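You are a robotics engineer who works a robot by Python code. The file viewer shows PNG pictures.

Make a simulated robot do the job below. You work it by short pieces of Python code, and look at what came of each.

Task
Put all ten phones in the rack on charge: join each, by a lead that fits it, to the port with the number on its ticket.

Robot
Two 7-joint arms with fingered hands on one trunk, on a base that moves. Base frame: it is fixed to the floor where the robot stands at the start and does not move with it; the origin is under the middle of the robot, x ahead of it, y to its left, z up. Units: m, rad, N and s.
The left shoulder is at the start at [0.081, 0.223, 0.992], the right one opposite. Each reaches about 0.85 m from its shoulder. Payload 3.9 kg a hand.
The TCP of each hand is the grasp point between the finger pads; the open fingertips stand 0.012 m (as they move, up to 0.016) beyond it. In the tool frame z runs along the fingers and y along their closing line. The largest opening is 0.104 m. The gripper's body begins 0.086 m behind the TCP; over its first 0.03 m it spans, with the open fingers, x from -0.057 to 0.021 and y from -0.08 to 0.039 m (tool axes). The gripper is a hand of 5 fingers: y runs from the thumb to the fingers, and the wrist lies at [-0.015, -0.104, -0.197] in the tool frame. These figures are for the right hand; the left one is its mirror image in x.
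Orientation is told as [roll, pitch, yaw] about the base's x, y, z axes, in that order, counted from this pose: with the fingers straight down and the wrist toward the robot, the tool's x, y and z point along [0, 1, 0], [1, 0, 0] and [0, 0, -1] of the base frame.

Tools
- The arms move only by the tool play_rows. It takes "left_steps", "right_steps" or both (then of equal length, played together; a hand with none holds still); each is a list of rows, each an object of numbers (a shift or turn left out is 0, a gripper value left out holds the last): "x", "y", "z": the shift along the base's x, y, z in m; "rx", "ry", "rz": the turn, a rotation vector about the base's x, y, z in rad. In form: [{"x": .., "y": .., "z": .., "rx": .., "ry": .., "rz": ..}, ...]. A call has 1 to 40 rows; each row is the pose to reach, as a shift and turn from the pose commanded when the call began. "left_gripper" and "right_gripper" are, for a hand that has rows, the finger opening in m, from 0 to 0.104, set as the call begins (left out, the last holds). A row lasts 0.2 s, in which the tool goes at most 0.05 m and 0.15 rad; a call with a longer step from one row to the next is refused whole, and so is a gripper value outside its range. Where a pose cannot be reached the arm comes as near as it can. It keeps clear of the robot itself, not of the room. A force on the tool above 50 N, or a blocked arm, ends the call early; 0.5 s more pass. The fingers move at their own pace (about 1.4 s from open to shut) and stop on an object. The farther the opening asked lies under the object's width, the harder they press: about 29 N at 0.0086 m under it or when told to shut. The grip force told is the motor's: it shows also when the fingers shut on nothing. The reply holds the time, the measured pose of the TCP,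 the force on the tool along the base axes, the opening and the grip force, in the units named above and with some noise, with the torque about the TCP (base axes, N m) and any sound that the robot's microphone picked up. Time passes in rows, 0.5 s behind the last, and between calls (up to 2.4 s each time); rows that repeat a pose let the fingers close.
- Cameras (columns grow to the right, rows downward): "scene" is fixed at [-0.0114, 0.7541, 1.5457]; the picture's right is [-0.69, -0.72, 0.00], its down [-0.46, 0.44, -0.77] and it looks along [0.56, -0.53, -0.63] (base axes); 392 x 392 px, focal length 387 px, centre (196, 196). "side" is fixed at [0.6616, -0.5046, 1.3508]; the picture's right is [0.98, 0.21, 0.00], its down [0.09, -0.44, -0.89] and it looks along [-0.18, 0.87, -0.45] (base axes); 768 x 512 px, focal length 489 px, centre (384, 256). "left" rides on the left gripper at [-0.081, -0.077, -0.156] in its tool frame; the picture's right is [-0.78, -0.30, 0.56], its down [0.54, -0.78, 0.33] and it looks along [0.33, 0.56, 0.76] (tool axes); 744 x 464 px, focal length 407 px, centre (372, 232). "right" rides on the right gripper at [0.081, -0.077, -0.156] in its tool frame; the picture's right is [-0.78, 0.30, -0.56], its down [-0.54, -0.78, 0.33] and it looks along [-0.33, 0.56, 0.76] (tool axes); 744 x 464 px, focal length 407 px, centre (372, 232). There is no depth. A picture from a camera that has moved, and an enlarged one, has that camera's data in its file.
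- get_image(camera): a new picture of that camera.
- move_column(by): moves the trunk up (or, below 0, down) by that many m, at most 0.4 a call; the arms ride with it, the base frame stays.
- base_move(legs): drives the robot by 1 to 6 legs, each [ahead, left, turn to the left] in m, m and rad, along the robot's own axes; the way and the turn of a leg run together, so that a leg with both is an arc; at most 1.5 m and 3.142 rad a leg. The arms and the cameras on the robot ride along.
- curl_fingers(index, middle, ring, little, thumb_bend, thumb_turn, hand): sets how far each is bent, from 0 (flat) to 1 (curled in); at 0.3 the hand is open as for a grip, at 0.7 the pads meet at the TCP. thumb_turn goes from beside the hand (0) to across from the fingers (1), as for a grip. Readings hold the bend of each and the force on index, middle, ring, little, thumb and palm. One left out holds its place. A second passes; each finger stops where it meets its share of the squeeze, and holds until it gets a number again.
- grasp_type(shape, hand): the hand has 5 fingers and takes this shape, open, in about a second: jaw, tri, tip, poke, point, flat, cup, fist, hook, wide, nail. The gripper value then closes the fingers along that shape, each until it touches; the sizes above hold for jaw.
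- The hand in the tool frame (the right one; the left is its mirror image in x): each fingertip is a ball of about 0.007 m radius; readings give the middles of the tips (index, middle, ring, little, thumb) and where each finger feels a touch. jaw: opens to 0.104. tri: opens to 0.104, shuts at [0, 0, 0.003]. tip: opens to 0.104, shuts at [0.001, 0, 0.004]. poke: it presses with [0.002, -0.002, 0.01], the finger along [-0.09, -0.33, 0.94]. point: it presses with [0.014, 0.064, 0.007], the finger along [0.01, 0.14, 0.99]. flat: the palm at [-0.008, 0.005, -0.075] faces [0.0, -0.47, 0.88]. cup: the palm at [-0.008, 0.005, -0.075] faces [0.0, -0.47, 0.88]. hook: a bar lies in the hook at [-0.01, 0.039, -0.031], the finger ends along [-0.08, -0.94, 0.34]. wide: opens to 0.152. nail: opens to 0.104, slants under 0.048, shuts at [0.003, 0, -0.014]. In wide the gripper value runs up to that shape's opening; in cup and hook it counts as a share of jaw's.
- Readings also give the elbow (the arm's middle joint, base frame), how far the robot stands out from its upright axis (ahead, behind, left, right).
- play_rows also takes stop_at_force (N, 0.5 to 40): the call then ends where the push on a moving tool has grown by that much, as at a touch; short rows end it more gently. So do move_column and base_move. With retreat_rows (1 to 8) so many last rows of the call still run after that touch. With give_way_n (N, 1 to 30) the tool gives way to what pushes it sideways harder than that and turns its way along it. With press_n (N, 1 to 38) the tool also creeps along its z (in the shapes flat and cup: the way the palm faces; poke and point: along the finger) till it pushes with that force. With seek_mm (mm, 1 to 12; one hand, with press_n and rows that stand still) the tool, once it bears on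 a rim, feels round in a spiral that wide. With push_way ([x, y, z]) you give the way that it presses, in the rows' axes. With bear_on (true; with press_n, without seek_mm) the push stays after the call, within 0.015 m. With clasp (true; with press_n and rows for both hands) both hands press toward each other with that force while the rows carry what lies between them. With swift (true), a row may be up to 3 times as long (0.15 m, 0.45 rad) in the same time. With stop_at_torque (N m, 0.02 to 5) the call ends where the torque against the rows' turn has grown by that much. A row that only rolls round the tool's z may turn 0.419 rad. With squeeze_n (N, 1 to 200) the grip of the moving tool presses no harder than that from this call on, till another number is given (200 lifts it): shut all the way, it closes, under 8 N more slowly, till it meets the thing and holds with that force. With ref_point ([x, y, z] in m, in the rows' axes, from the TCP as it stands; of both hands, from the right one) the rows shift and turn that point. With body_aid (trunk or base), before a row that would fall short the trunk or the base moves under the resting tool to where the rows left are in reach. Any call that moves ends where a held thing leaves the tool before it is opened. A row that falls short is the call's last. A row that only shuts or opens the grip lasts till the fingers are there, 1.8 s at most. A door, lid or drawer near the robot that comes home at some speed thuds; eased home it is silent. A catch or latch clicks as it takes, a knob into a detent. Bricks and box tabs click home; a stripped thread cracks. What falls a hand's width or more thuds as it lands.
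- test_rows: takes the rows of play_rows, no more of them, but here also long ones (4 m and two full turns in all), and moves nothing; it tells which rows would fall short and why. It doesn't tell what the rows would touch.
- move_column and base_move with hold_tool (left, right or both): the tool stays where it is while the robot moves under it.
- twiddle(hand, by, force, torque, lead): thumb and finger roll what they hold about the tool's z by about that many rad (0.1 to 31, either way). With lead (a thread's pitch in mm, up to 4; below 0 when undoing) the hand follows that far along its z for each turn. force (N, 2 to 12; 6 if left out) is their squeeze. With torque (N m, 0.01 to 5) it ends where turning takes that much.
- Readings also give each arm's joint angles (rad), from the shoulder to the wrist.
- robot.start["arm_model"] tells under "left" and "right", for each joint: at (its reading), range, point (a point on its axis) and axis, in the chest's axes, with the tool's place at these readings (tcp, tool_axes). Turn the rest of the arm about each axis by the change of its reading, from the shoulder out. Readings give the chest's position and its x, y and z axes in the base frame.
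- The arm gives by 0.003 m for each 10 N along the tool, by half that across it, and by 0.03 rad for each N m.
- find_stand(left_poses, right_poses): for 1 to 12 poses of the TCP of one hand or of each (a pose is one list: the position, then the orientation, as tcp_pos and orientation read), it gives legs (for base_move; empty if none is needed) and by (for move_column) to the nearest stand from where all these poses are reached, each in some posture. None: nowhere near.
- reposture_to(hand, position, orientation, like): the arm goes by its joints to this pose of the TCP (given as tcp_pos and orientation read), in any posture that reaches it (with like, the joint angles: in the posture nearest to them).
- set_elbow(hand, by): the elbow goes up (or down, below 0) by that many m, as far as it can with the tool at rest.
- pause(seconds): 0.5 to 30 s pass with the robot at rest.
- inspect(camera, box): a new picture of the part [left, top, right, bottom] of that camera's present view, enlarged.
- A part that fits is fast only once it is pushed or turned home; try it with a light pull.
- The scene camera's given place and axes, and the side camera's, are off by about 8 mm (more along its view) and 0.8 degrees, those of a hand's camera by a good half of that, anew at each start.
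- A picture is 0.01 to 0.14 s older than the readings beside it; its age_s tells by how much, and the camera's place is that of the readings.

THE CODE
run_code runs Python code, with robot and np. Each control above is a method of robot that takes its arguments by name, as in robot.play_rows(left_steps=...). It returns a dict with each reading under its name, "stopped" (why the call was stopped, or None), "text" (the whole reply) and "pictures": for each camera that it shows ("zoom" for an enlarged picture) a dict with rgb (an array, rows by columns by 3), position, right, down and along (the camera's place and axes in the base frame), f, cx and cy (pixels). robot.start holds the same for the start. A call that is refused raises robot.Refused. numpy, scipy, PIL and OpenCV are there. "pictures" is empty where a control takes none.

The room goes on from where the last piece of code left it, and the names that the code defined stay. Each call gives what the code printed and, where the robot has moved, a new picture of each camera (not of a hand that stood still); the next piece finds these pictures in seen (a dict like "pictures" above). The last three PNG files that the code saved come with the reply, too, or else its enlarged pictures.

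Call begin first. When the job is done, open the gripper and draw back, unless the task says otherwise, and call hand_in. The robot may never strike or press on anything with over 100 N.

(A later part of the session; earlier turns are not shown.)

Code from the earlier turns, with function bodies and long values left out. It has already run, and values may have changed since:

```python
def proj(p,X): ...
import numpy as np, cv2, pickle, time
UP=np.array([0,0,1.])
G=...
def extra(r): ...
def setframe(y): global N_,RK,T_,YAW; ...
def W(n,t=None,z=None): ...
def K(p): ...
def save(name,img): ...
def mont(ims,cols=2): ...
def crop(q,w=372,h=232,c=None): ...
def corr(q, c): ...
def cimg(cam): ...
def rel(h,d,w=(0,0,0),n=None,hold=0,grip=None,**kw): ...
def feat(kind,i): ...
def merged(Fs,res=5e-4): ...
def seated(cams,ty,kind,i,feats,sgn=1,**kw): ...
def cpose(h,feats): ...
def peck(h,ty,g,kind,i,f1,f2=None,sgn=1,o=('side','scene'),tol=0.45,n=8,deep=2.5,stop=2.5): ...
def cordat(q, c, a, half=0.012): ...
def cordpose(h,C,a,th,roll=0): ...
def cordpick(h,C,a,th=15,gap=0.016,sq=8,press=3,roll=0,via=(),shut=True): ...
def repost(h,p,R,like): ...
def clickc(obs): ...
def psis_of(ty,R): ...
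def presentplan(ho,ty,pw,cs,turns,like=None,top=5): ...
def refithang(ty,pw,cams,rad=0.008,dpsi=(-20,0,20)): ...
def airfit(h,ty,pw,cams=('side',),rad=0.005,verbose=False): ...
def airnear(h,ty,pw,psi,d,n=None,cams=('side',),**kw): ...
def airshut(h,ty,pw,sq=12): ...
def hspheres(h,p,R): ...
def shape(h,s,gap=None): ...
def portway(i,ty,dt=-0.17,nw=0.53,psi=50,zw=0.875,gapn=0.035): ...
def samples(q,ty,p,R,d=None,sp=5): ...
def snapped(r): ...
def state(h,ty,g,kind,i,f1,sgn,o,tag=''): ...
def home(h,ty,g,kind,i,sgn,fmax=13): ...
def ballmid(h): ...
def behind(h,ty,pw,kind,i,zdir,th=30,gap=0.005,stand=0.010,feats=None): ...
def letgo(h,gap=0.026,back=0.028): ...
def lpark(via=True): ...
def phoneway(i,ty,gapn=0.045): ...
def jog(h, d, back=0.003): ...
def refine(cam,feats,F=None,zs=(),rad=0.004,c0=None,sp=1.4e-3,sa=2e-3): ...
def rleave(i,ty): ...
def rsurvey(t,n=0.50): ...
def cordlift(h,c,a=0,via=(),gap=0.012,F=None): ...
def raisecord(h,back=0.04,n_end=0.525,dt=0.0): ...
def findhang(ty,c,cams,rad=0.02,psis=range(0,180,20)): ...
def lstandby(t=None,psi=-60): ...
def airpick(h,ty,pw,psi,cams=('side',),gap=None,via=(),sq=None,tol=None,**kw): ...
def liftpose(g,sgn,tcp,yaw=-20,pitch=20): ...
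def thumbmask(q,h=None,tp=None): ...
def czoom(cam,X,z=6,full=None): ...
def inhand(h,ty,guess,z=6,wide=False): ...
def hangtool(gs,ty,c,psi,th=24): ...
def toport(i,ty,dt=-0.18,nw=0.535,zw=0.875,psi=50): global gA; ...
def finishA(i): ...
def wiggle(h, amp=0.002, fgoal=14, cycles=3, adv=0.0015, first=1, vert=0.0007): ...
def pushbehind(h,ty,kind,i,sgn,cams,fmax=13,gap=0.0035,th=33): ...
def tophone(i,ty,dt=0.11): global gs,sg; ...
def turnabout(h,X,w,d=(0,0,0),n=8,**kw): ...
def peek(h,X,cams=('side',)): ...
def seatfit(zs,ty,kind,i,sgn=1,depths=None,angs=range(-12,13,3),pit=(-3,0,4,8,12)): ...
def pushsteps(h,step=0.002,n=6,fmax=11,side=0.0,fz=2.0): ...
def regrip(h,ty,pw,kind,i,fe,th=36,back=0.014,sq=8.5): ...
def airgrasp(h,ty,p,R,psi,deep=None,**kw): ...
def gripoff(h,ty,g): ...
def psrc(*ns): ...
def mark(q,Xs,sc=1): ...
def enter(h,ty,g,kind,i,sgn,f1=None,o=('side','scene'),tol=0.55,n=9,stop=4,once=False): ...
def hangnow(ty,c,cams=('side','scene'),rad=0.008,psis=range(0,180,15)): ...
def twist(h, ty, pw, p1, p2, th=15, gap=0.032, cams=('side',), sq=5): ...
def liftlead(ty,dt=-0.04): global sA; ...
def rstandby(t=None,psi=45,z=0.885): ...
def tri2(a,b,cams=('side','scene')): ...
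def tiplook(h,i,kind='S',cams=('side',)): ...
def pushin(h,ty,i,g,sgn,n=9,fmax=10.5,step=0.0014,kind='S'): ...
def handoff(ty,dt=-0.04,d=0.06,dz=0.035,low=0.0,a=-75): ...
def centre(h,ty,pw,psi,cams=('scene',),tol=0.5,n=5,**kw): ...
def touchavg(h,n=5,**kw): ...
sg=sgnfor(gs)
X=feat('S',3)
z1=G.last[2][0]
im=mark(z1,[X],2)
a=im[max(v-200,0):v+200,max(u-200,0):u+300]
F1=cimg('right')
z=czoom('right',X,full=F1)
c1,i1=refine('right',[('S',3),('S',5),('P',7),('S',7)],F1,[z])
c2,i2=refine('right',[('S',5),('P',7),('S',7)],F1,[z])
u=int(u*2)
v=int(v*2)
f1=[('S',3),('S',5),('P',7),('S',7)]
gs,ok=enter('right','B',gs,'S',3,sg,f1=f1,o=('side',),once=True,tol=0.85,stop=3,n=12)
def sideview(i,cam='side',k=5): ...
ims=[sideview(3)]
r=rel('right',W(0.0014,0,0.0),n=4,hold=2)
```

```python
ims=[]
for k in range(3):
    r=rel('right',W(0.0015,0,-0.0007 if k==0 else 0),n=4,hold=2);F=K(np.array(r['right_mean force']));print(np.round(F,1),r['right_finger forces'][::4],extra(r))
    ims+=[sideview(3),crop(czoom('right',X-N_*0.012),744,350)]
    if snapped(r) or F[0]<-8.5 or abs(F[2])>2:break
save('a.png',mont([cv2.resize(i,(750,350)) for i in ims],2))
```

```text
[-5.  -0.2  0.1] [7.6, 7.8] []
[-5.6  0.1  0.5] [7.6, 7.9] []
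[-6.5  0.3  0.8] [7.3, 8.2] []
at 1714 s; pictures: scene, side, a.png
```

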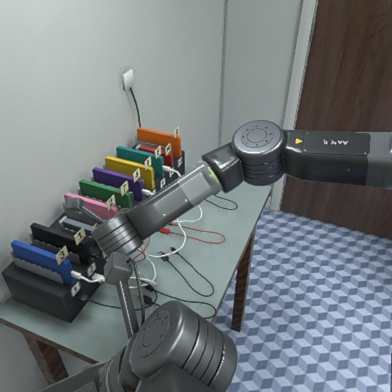

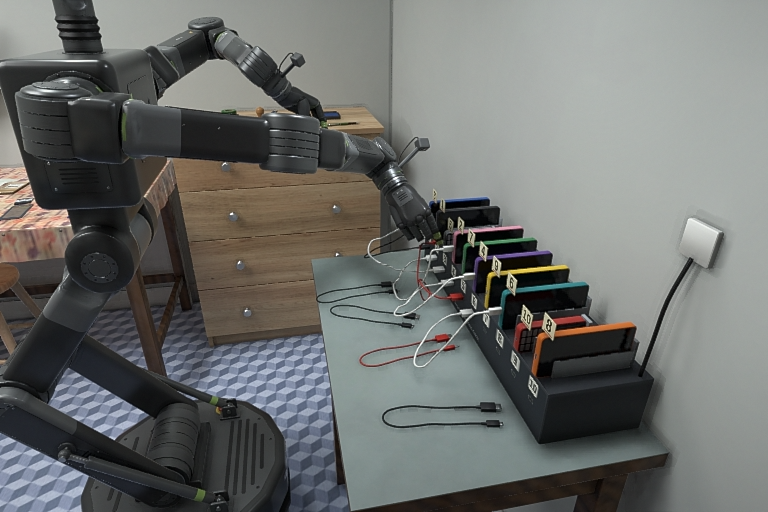

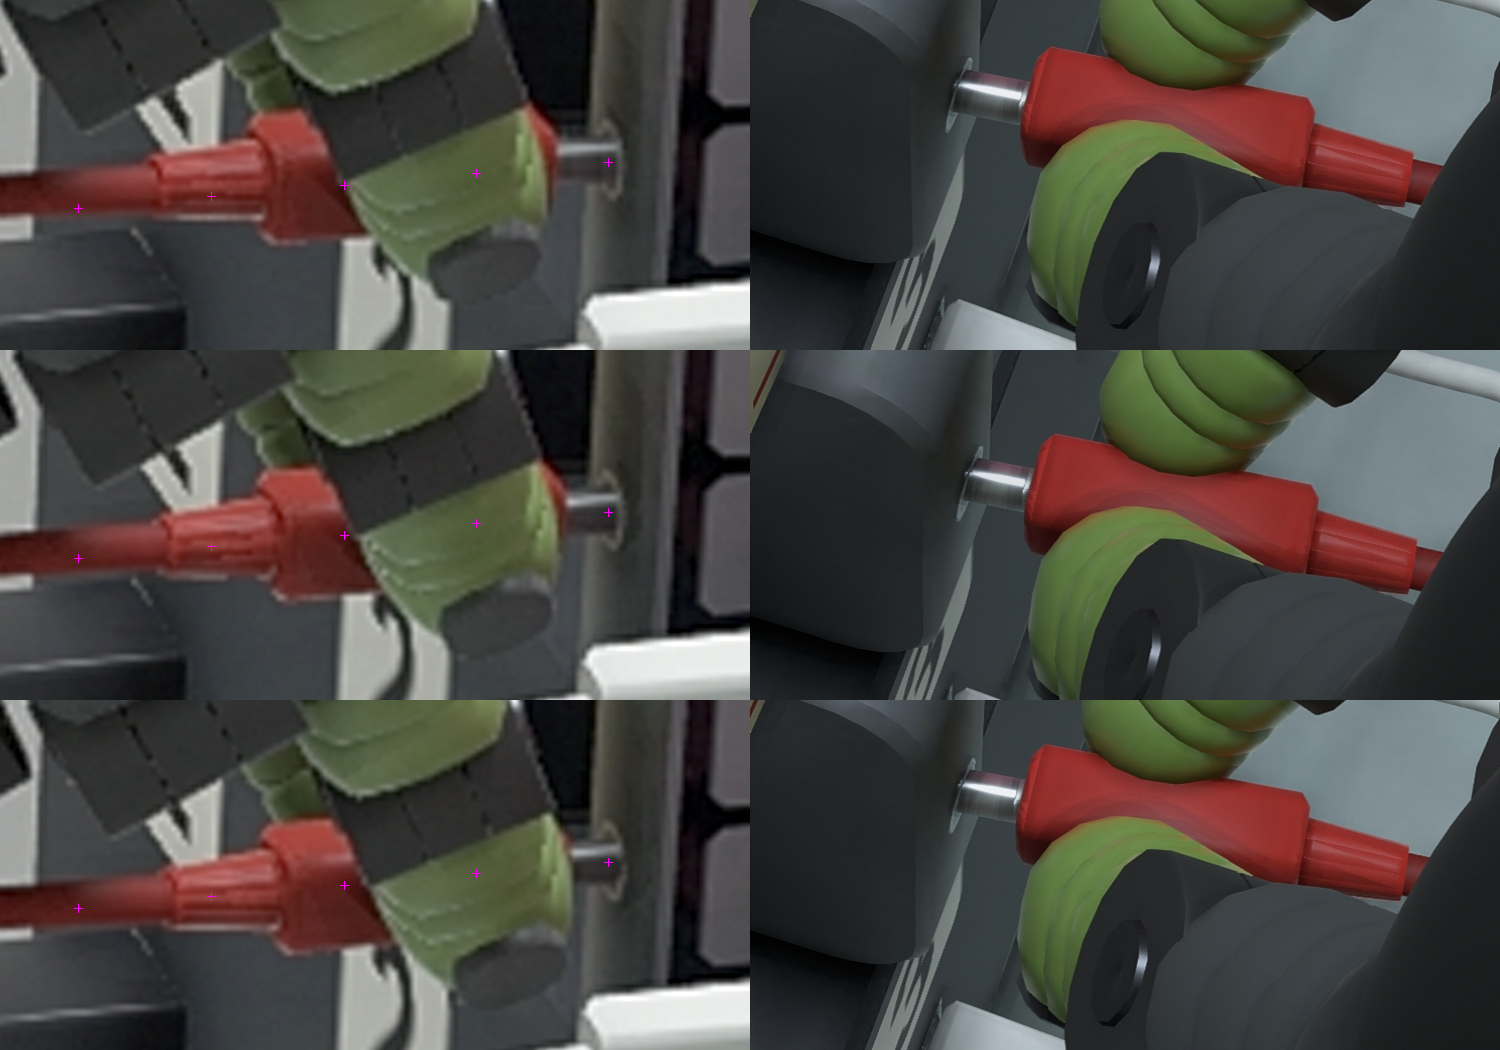

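```python
ims=[]
for k in range(2):
    r=rel('right',W(0.0025,0,0.0002),n=2,hold=2);F=K(np.array(r['right_mean force']));print(np.round(F,1),r['right_finger forces'][::4],extra(r))
    ims+=[sideview(3),crop(czoom('right',X-N_*0.012),744,350)]
    if snapped(r) or F[0]<-8.5 or abs(F[2])>2:break
save('a.png',mont([cv2.resize(i,(750,350)) for i in ims],2))
```

```text
[-3.7 -0.1  0. ] [5.2, 5.7] []
[-5.8  0.5  0. ] [5.7, 6.4] []
at 1716 s; pictures: scene, right, side, a.png
```

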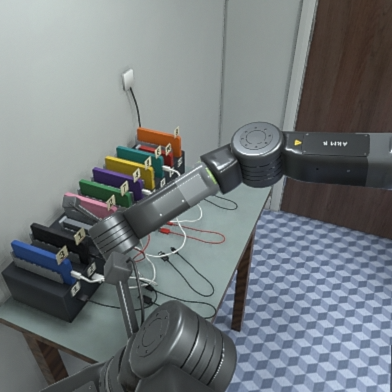

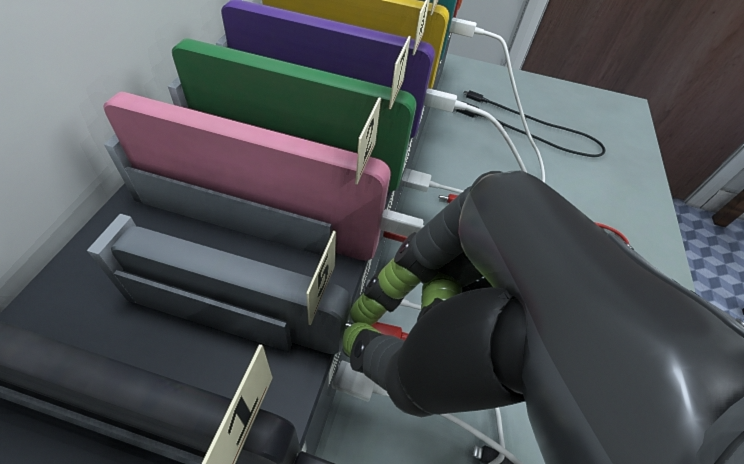

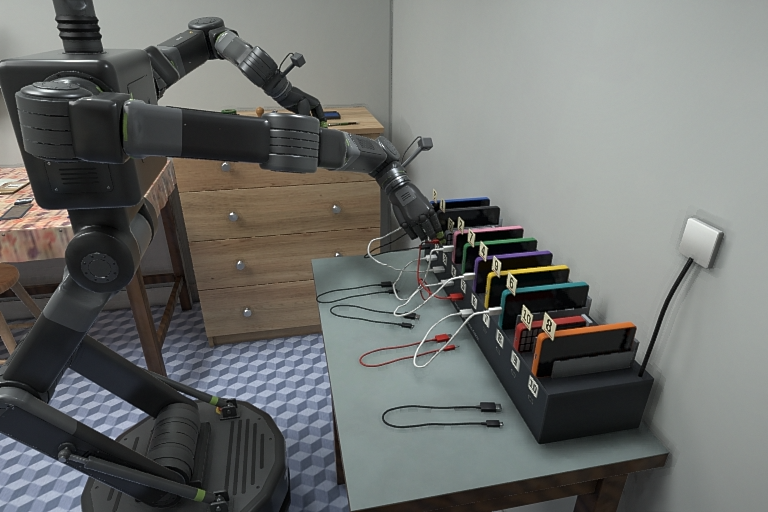

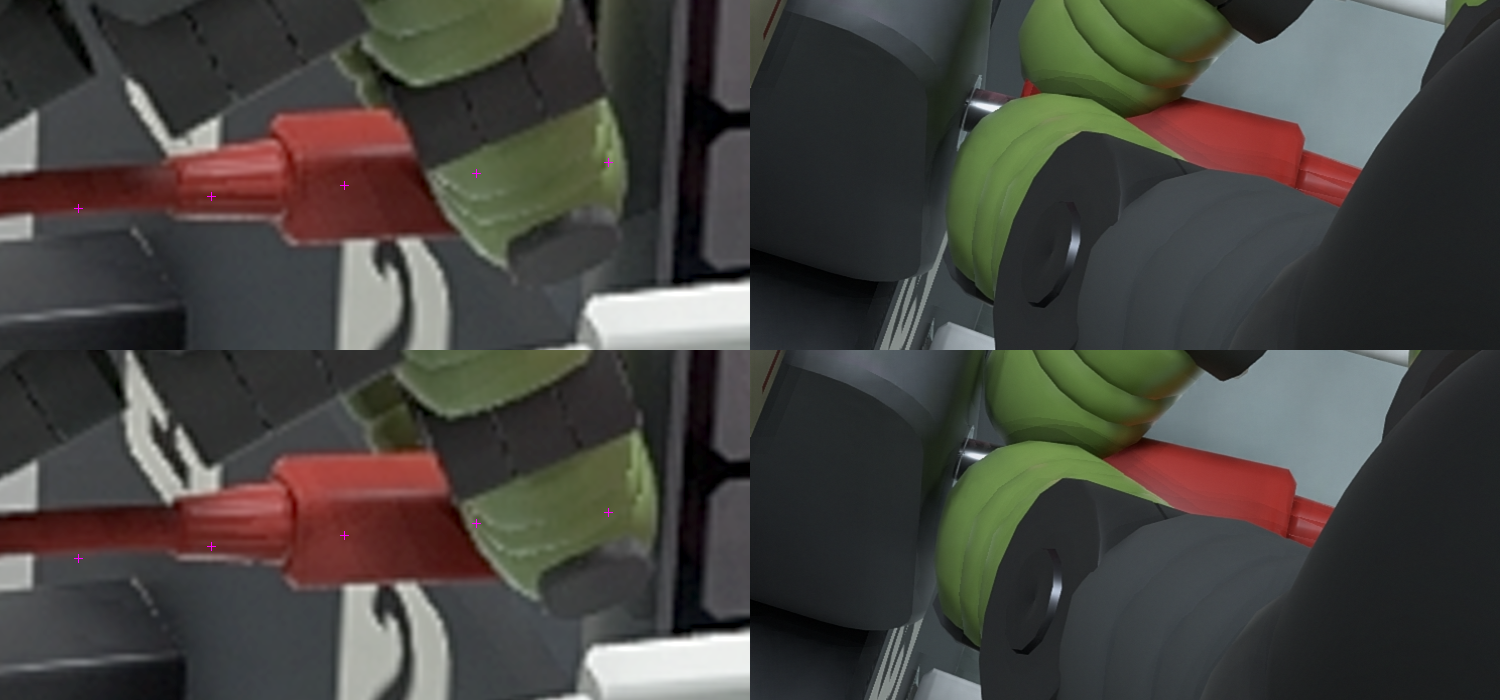

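```python
psrc('behind')
letgo('right',back=0.026)
fe=[('S',5),('P',7),('S',7)];L=0.0095
pw=seated(['right','side'],'B','S',3,fe,sgn=sg,depths=np.arange(0.004,L+0.0005,0.0009),angs=range(-6,7,3),pit=(-4,0,4))
```

```text
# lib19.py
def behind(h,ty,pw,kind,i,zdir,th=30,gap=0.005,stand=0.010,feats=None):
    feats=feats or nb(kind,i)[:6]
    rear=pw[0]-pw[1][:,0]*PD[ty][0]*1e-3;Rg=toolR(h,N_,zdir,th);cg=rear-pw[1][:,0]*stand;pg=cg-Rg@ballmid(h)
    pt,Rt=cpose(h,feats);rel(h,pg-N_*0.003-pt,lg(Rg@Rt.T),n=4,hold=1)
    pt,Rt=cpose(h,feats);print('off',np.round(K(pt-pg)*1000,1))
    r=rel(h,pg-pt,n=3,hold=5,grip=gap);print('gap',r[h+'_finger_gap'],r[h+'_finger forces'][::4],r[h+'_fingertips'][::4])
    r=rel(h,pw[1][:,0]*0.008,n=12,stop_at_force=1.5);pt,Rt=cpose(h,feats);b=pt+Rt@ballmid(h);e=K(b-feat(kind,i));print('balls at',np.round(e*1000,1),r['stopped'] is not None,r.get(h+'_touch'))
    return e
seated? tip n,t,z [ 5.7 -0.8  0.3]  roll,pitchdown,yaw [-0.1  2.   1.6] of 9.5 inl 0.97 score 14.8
at 1721 s; pictures: scene, right, side, a.png
```

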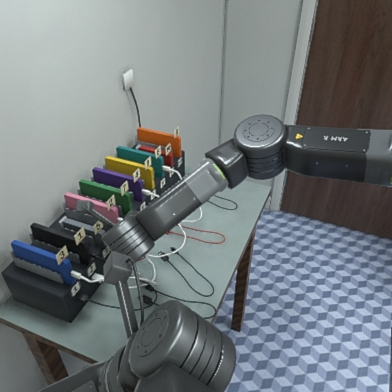

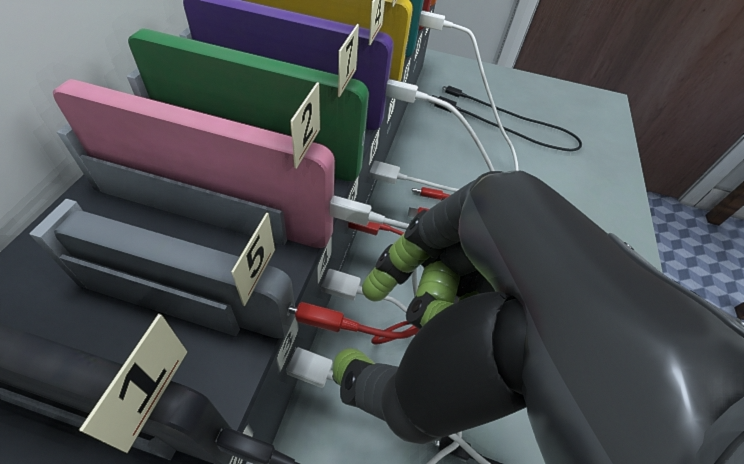

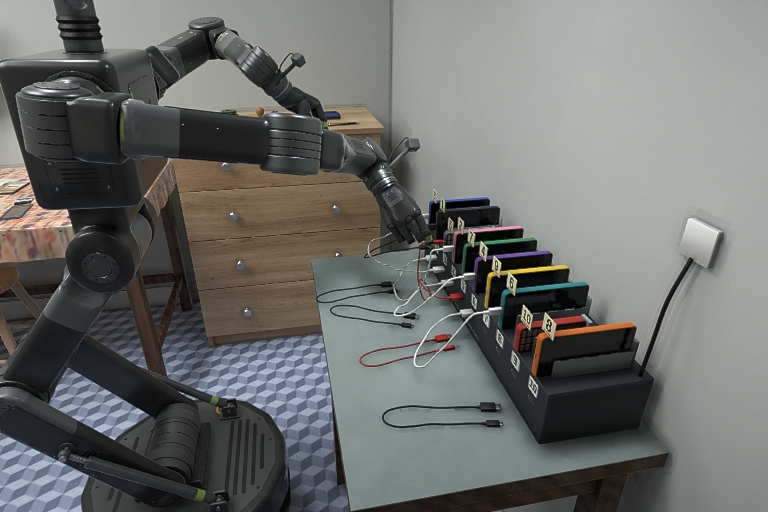

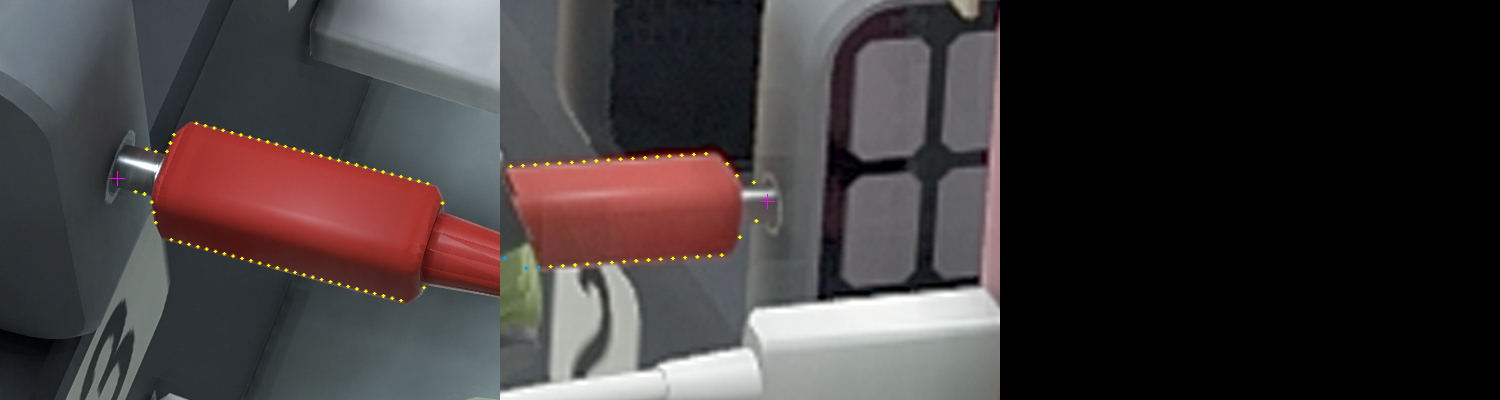

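```python
e=behind('right','B',pw,'S',3,-UP,th=35,gap=0.002,stand=0.008,feats=fe)
ims=[sideview(3),crop(czoom('right',X-N_*0.018),744,350)]
save('a.png',mont([cv2.resize(i,(750,350)) for i in ims],2))
```

```text
off [-3.1 -0.3 -1.2]
gap 0.0001 [0.0, 0.0] [[0.0024, -0.0003, 0.0026], [-0.0001, -0.0072, 0.0031]]
  ! ["stopped in row 3 (right hand): the force on the tool changed by as much as was asked; the commanded pose now lies on the row's line, as far along as the tool got"]
balls at [-31.7  -2.9   2.8] True None
at 1725 s; pictures: scene, right, side, a.png
```

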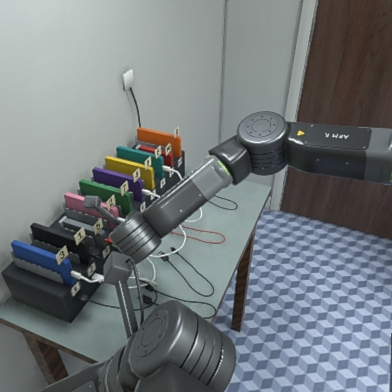

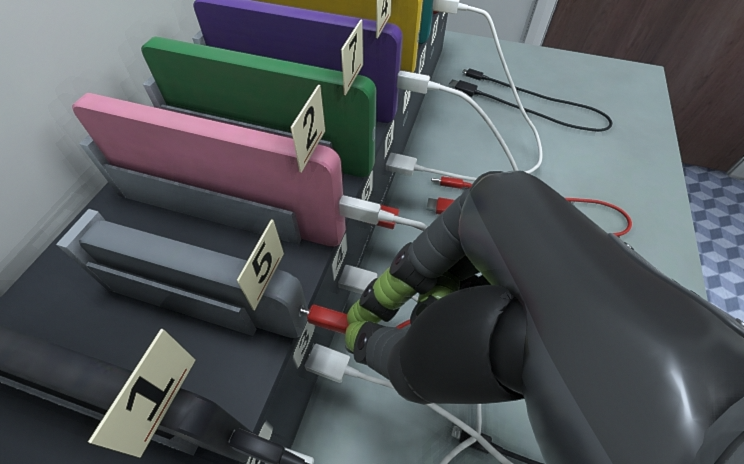

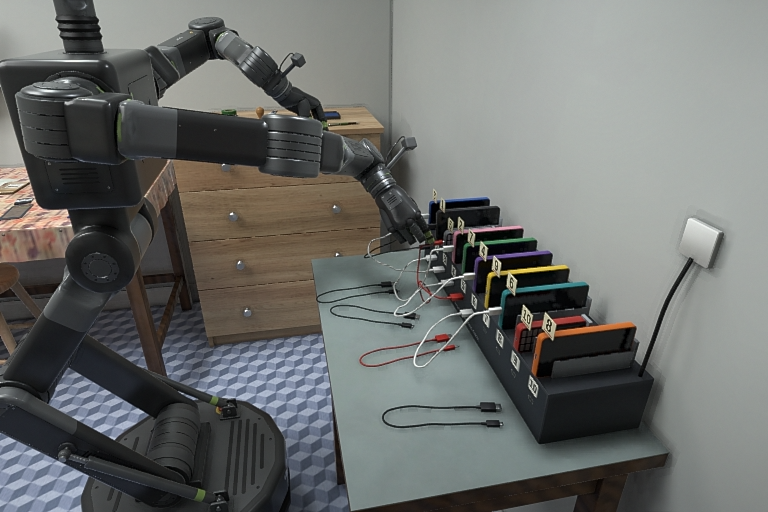

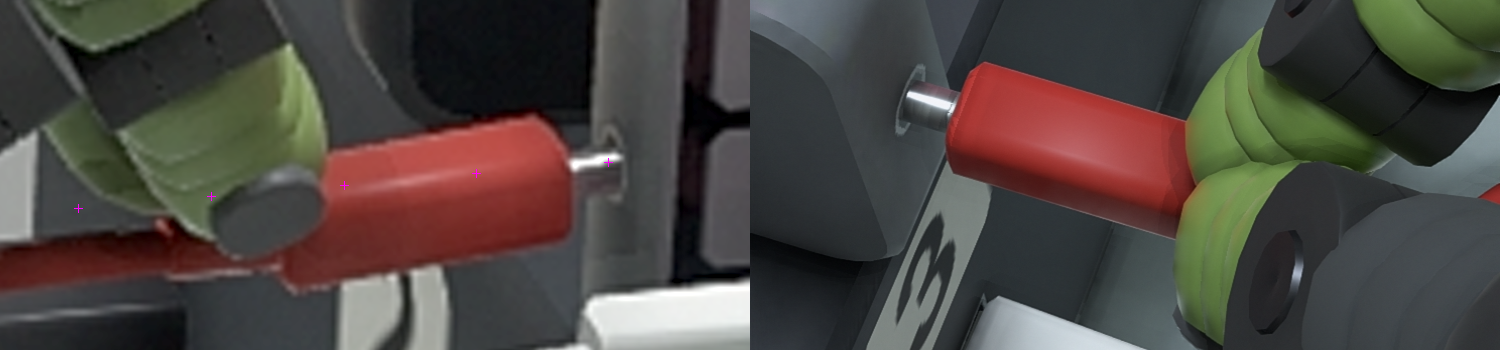

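```python
r=rel('right',-N_*0.003,n=2,hold=4,grip=0.014)
for it in range(3):
    pt,Rt=cpose('right',fe);b=pt+Rt@ballmid('right');e=K(b-X);print('balls',np.round(e*1000,1))
    if it and abs(e[2]+0.001)<0.0007 and abs(e[1])<0.0012:break
    rel('right',W(-0.035-e[0],-e[1],-0.001-e[2])*0.9,n=3,hold=1)
ims=[sideview(3),crop(czoom('right',X-N_*0.018),744,350)]
r=rel('right',[0,0,0],n=1,hold=5,grip=0.004);print('gap',r['right_finger_gap'],r['right_finger forces'][::4],r['right_fingertips'][::4])
ims+=[sideview(3),crop(czoom('right',X-N_*0.018),744,350)]
save('a.png',mont([cv2.resize(i,(750,350)) for i in ims],2))
```

```text
balls [-34.2  -2.5   2.2]
balls [-35.4  -0.1   0.4]
balls [-36.3   1.   -1.1]
gap 0.0022 [1.0, 0.4] [[0.0018, 0.007, 0.004], [-0.0005, -0.0098, 0.0024]]
at 1731 s; pictures: scene, right, side, a.png
```

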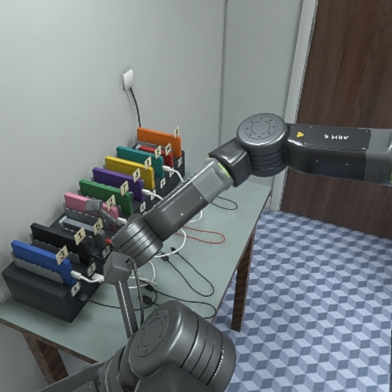

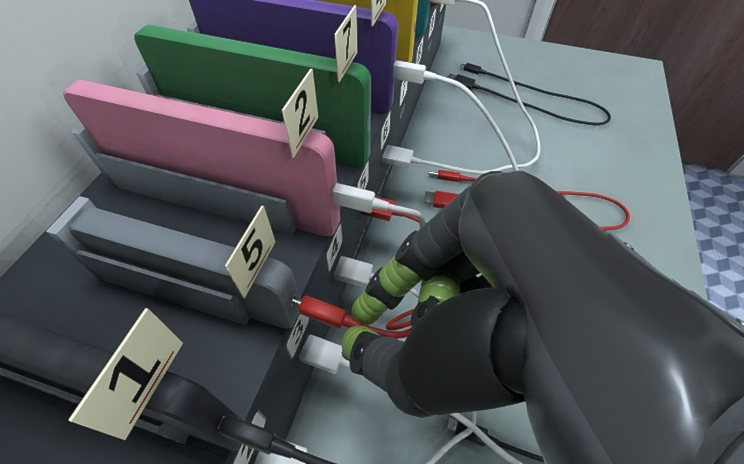

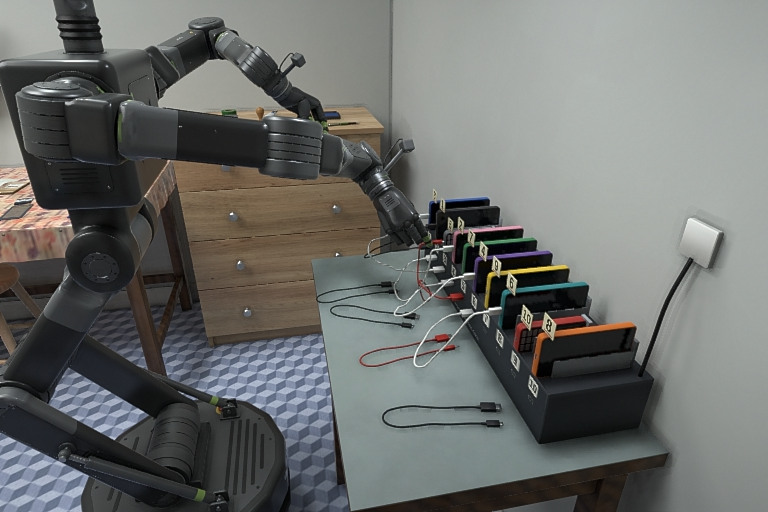

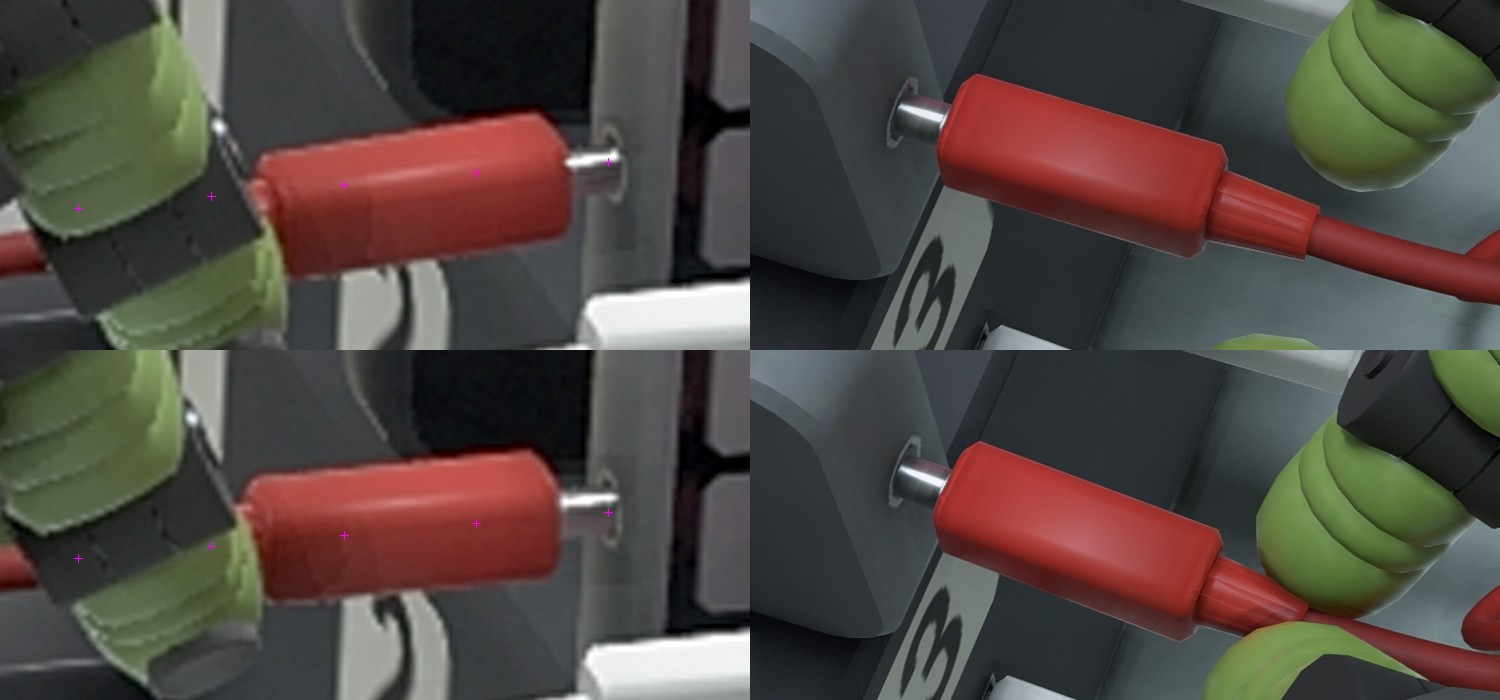

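```python
ims=[]
for k in range(5):
    r=rel('right',W(0.0035 if k<2 else 0.0025,-0.001 if k==0 else 0,0.0004 if k==0 else 0),n=4,hold=2);F=K(np.array(r['right_mean force']));print(np.round(F,1),r['right_finger forces'][::4],extra(r))
    ims+=[sideview(3),crop(czoom('right',X-N_*0.018),744,350)]
    if snapped(r) or F[0]<-10 or abs(F[2])>1.5 or abs(F[1])>1.8:break
save('a.png',mont([cv2.resize(i,(750,350)) for i in ims[-6:]],2))
```

```text
[-2.3 -0.1  0.1] [1.7, 0.7] []
[-3.4 -0.6  0.1] [2.2, 1.8] []
[-4.4  0.2  0.6] [2.0, 3.1] []
[-1.4 -0.7  0.6] [1.6, 1.4] []
[-1.3 -0.4 -0.6] [1.5, 1.3] []
at 1738 s; pictures: scene, right, side, a.png
```

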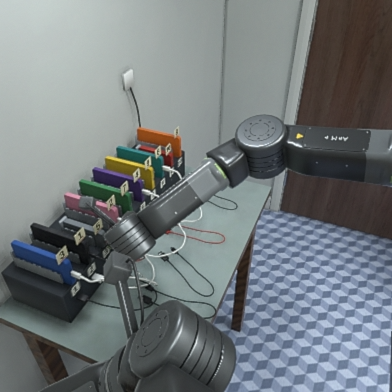

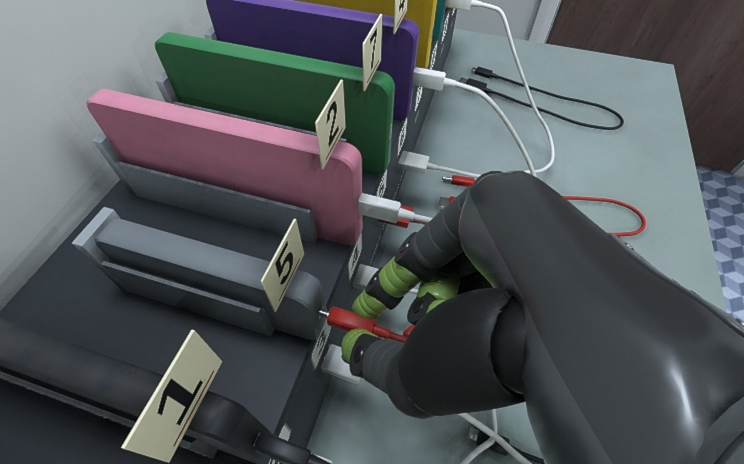

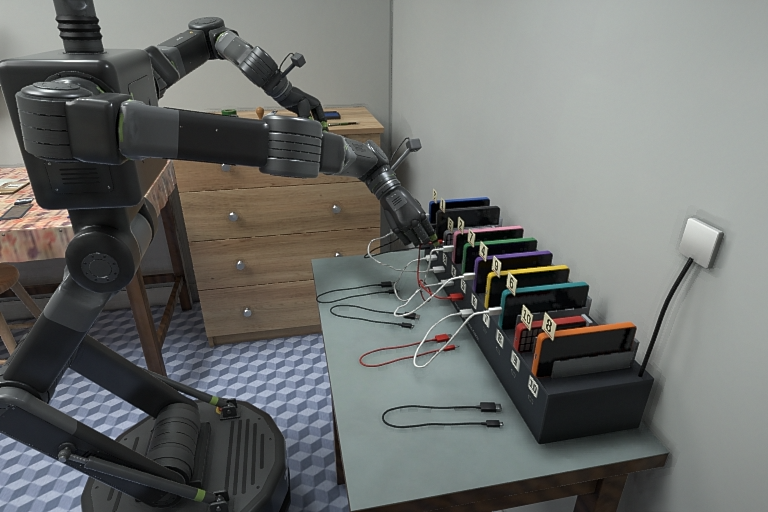

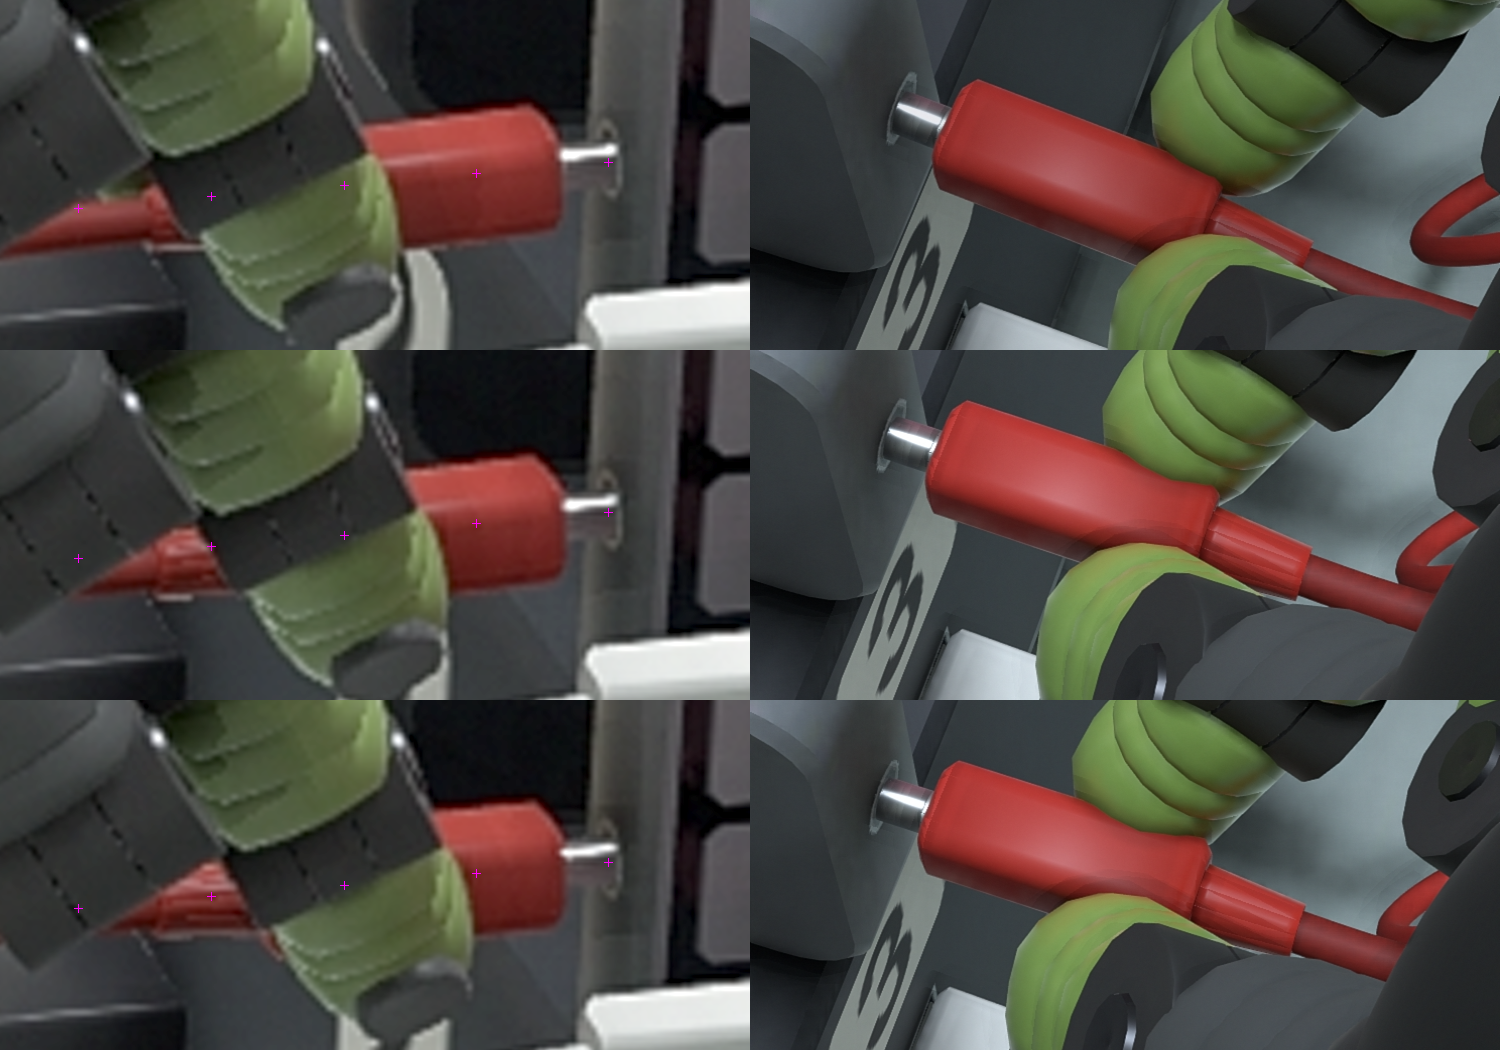

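```python
r=rel('right',-N_*0.0025,n=3,hold=1)
r=rel('right',[0,0,0],n=1,hold=6,grip=0.0,squeeze_n=6);print(r['right_finger_gap'],r['right_finger forces'][::4],r['right_fingertips'][::4])
r=rel('right',[0,0,0],n=1,hold=3,squeeze_n=10.5);print(r['right_finger_gap'],r['right_finger forces'][::4],r['right_fingertips'][::4],np.round(K(np.array(r['right_mean force'])),1))
ims=[sideview(3),crop(czoom('right',X-N_*0.018),744,350)]
if r['right_finger forces'][0]>5:
  for k in range(4):
    r=rel('right',W(0.003 if k<2 else 0.002,0,0),n=3,hold=2);F=K(np.array(r['right_mean force']));print(np.round(F,1),r['right_finger forces'][::4],extra(r))
    ims+=[sideview(3),crop(czoom('right',X-N_*0.018),744,350)]
    if snapped(r) or F[0]<-10.5 or abs(F[2])>1.8 or abs(F[1])>1.8:break
save('a.png',mont([cv2.resize(i,(750,350)) for i in ims[-8:]],2))
```

```text
0.0004 [6.6, 5.8] [[0.0014, 0.0083, 0.005], [-0.0009, -0.009, 0.004]]
0.0002 [11.3, 9.8] [[0.0005, 0.0069, 0.0049], [-0.0019, -0.0094, 0.0039]] [ 0.5 -1.   0.5]
[-2.8 -0.9  0.3] [11.2, 10.0] []
[-5.9 -2.   0.2] [10.6, 9.4] []
at 1744 s; pictures: scene, side, a.png
```

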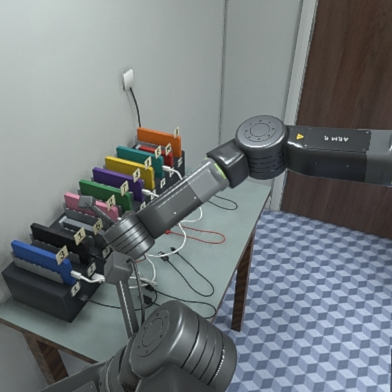

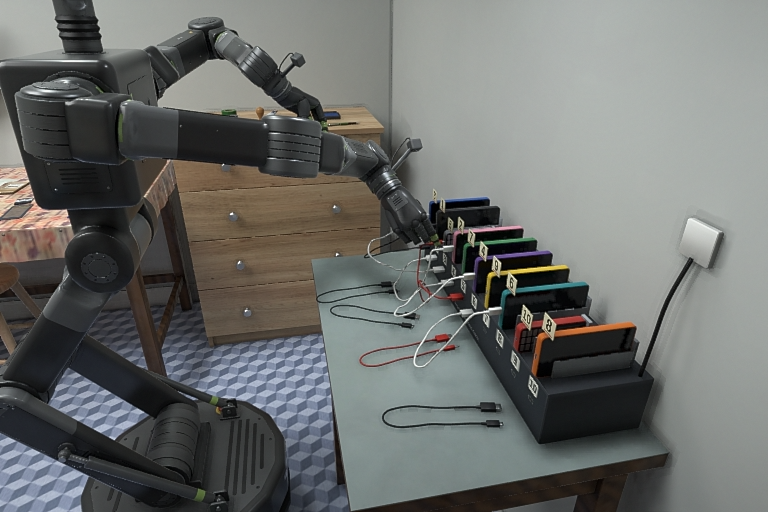

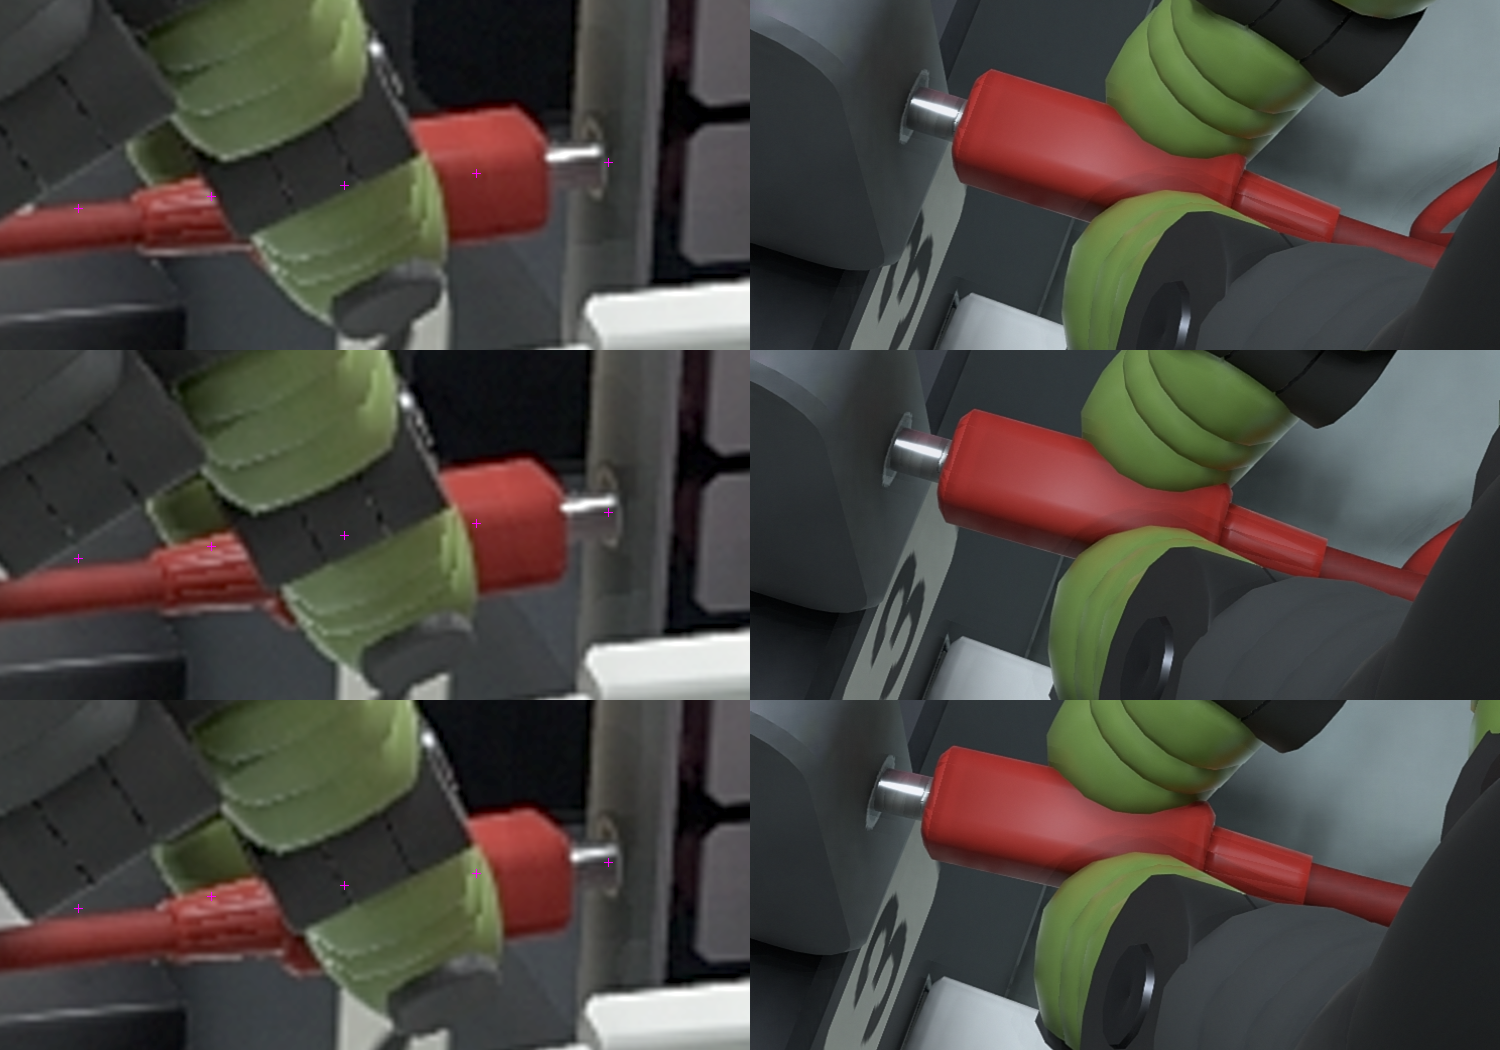

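```python
ims=[]
for k in range(4):
    r=rel('right',W(0.0015 if k==0 else 0.002,-0.0015 if k==0 else float(np.clip(F[1]*0.0006,-0.001,0.001)),0.0014 if k==0 else 0),n=3,hold=2);F=K(np.array(r['right_mean force']));print(np.round(F,1),r['right_finger forces'][::4],extra(r))
    ims+=[sideview(3),crop(czoom('right',X-N_*0.018),744,350)]
    if snapped(r) or F[0]<-10.5 or abs(F[2])>2 or abs(F[1])>2.5:break
save('a.png',mont([cv2.resize(i,(750,350)) for i in ims[-8:]],2))
```

```text
[-7.9 -0.9  0.1] [10.6, 10.5] []
[-9.3 -0.9  0.7] [10.5, 10.8] []
  ! ['heard: snap']
[-1.   1.2 -0.3] [7.6, 9.9] ['heard: snap']
at 1748 s; pictures: scene, right, side, a.png
```

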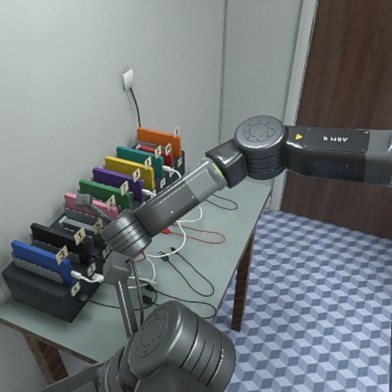

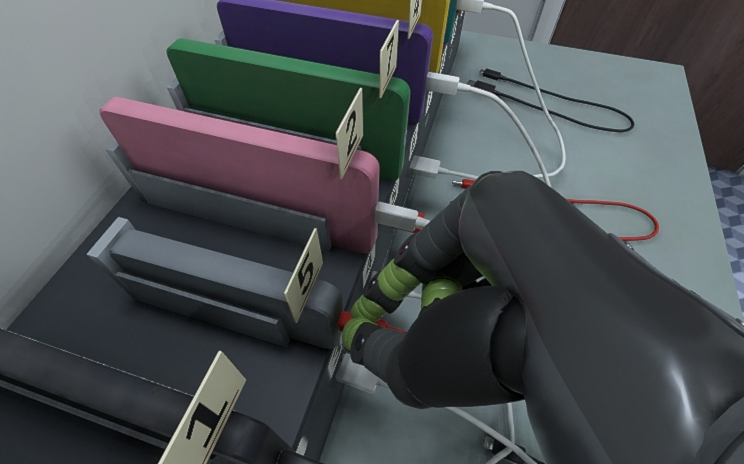

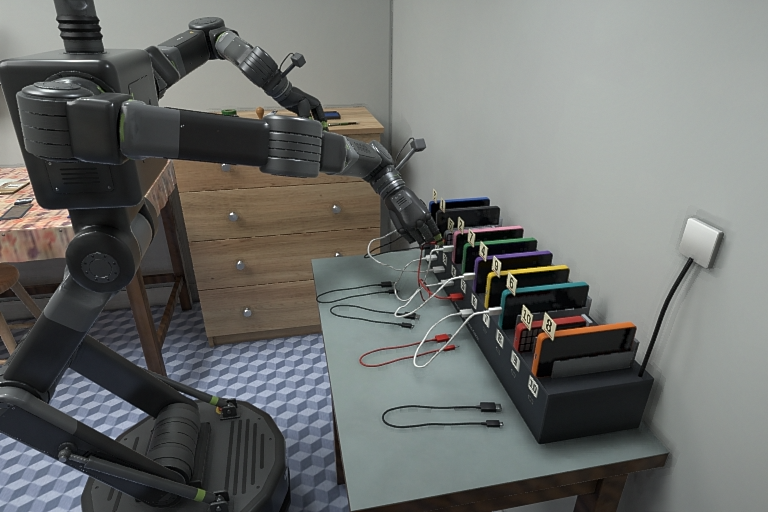

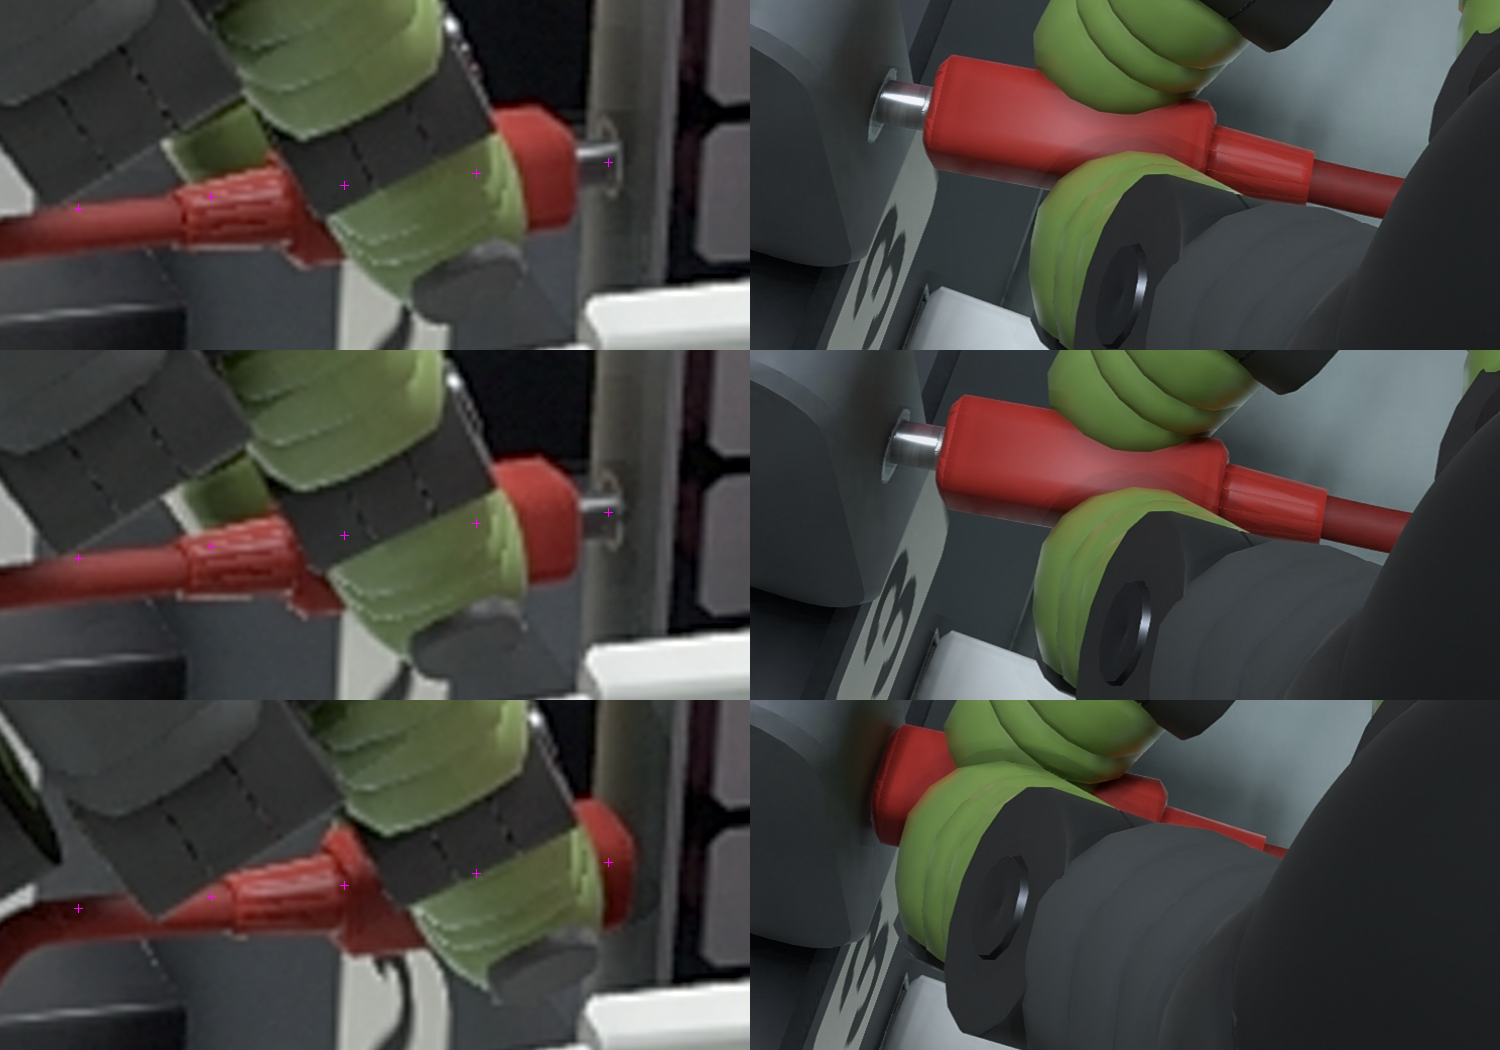

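```python
pw=rleave(3,'B');G.clip=None
r=rsurvey(0.15,0.46);F1=cimg('right')
save('b.png',merged([F1]))
```

```text
seated? tip n,t,z [9.5 0.1 0.1]  roll,pitchdown,yaw [ 3.9 -0.2  3.7] of 9.5 inl 0.93 score 14.4
at 1758 s; pictures: scene, right, side, a.png, b.png
```

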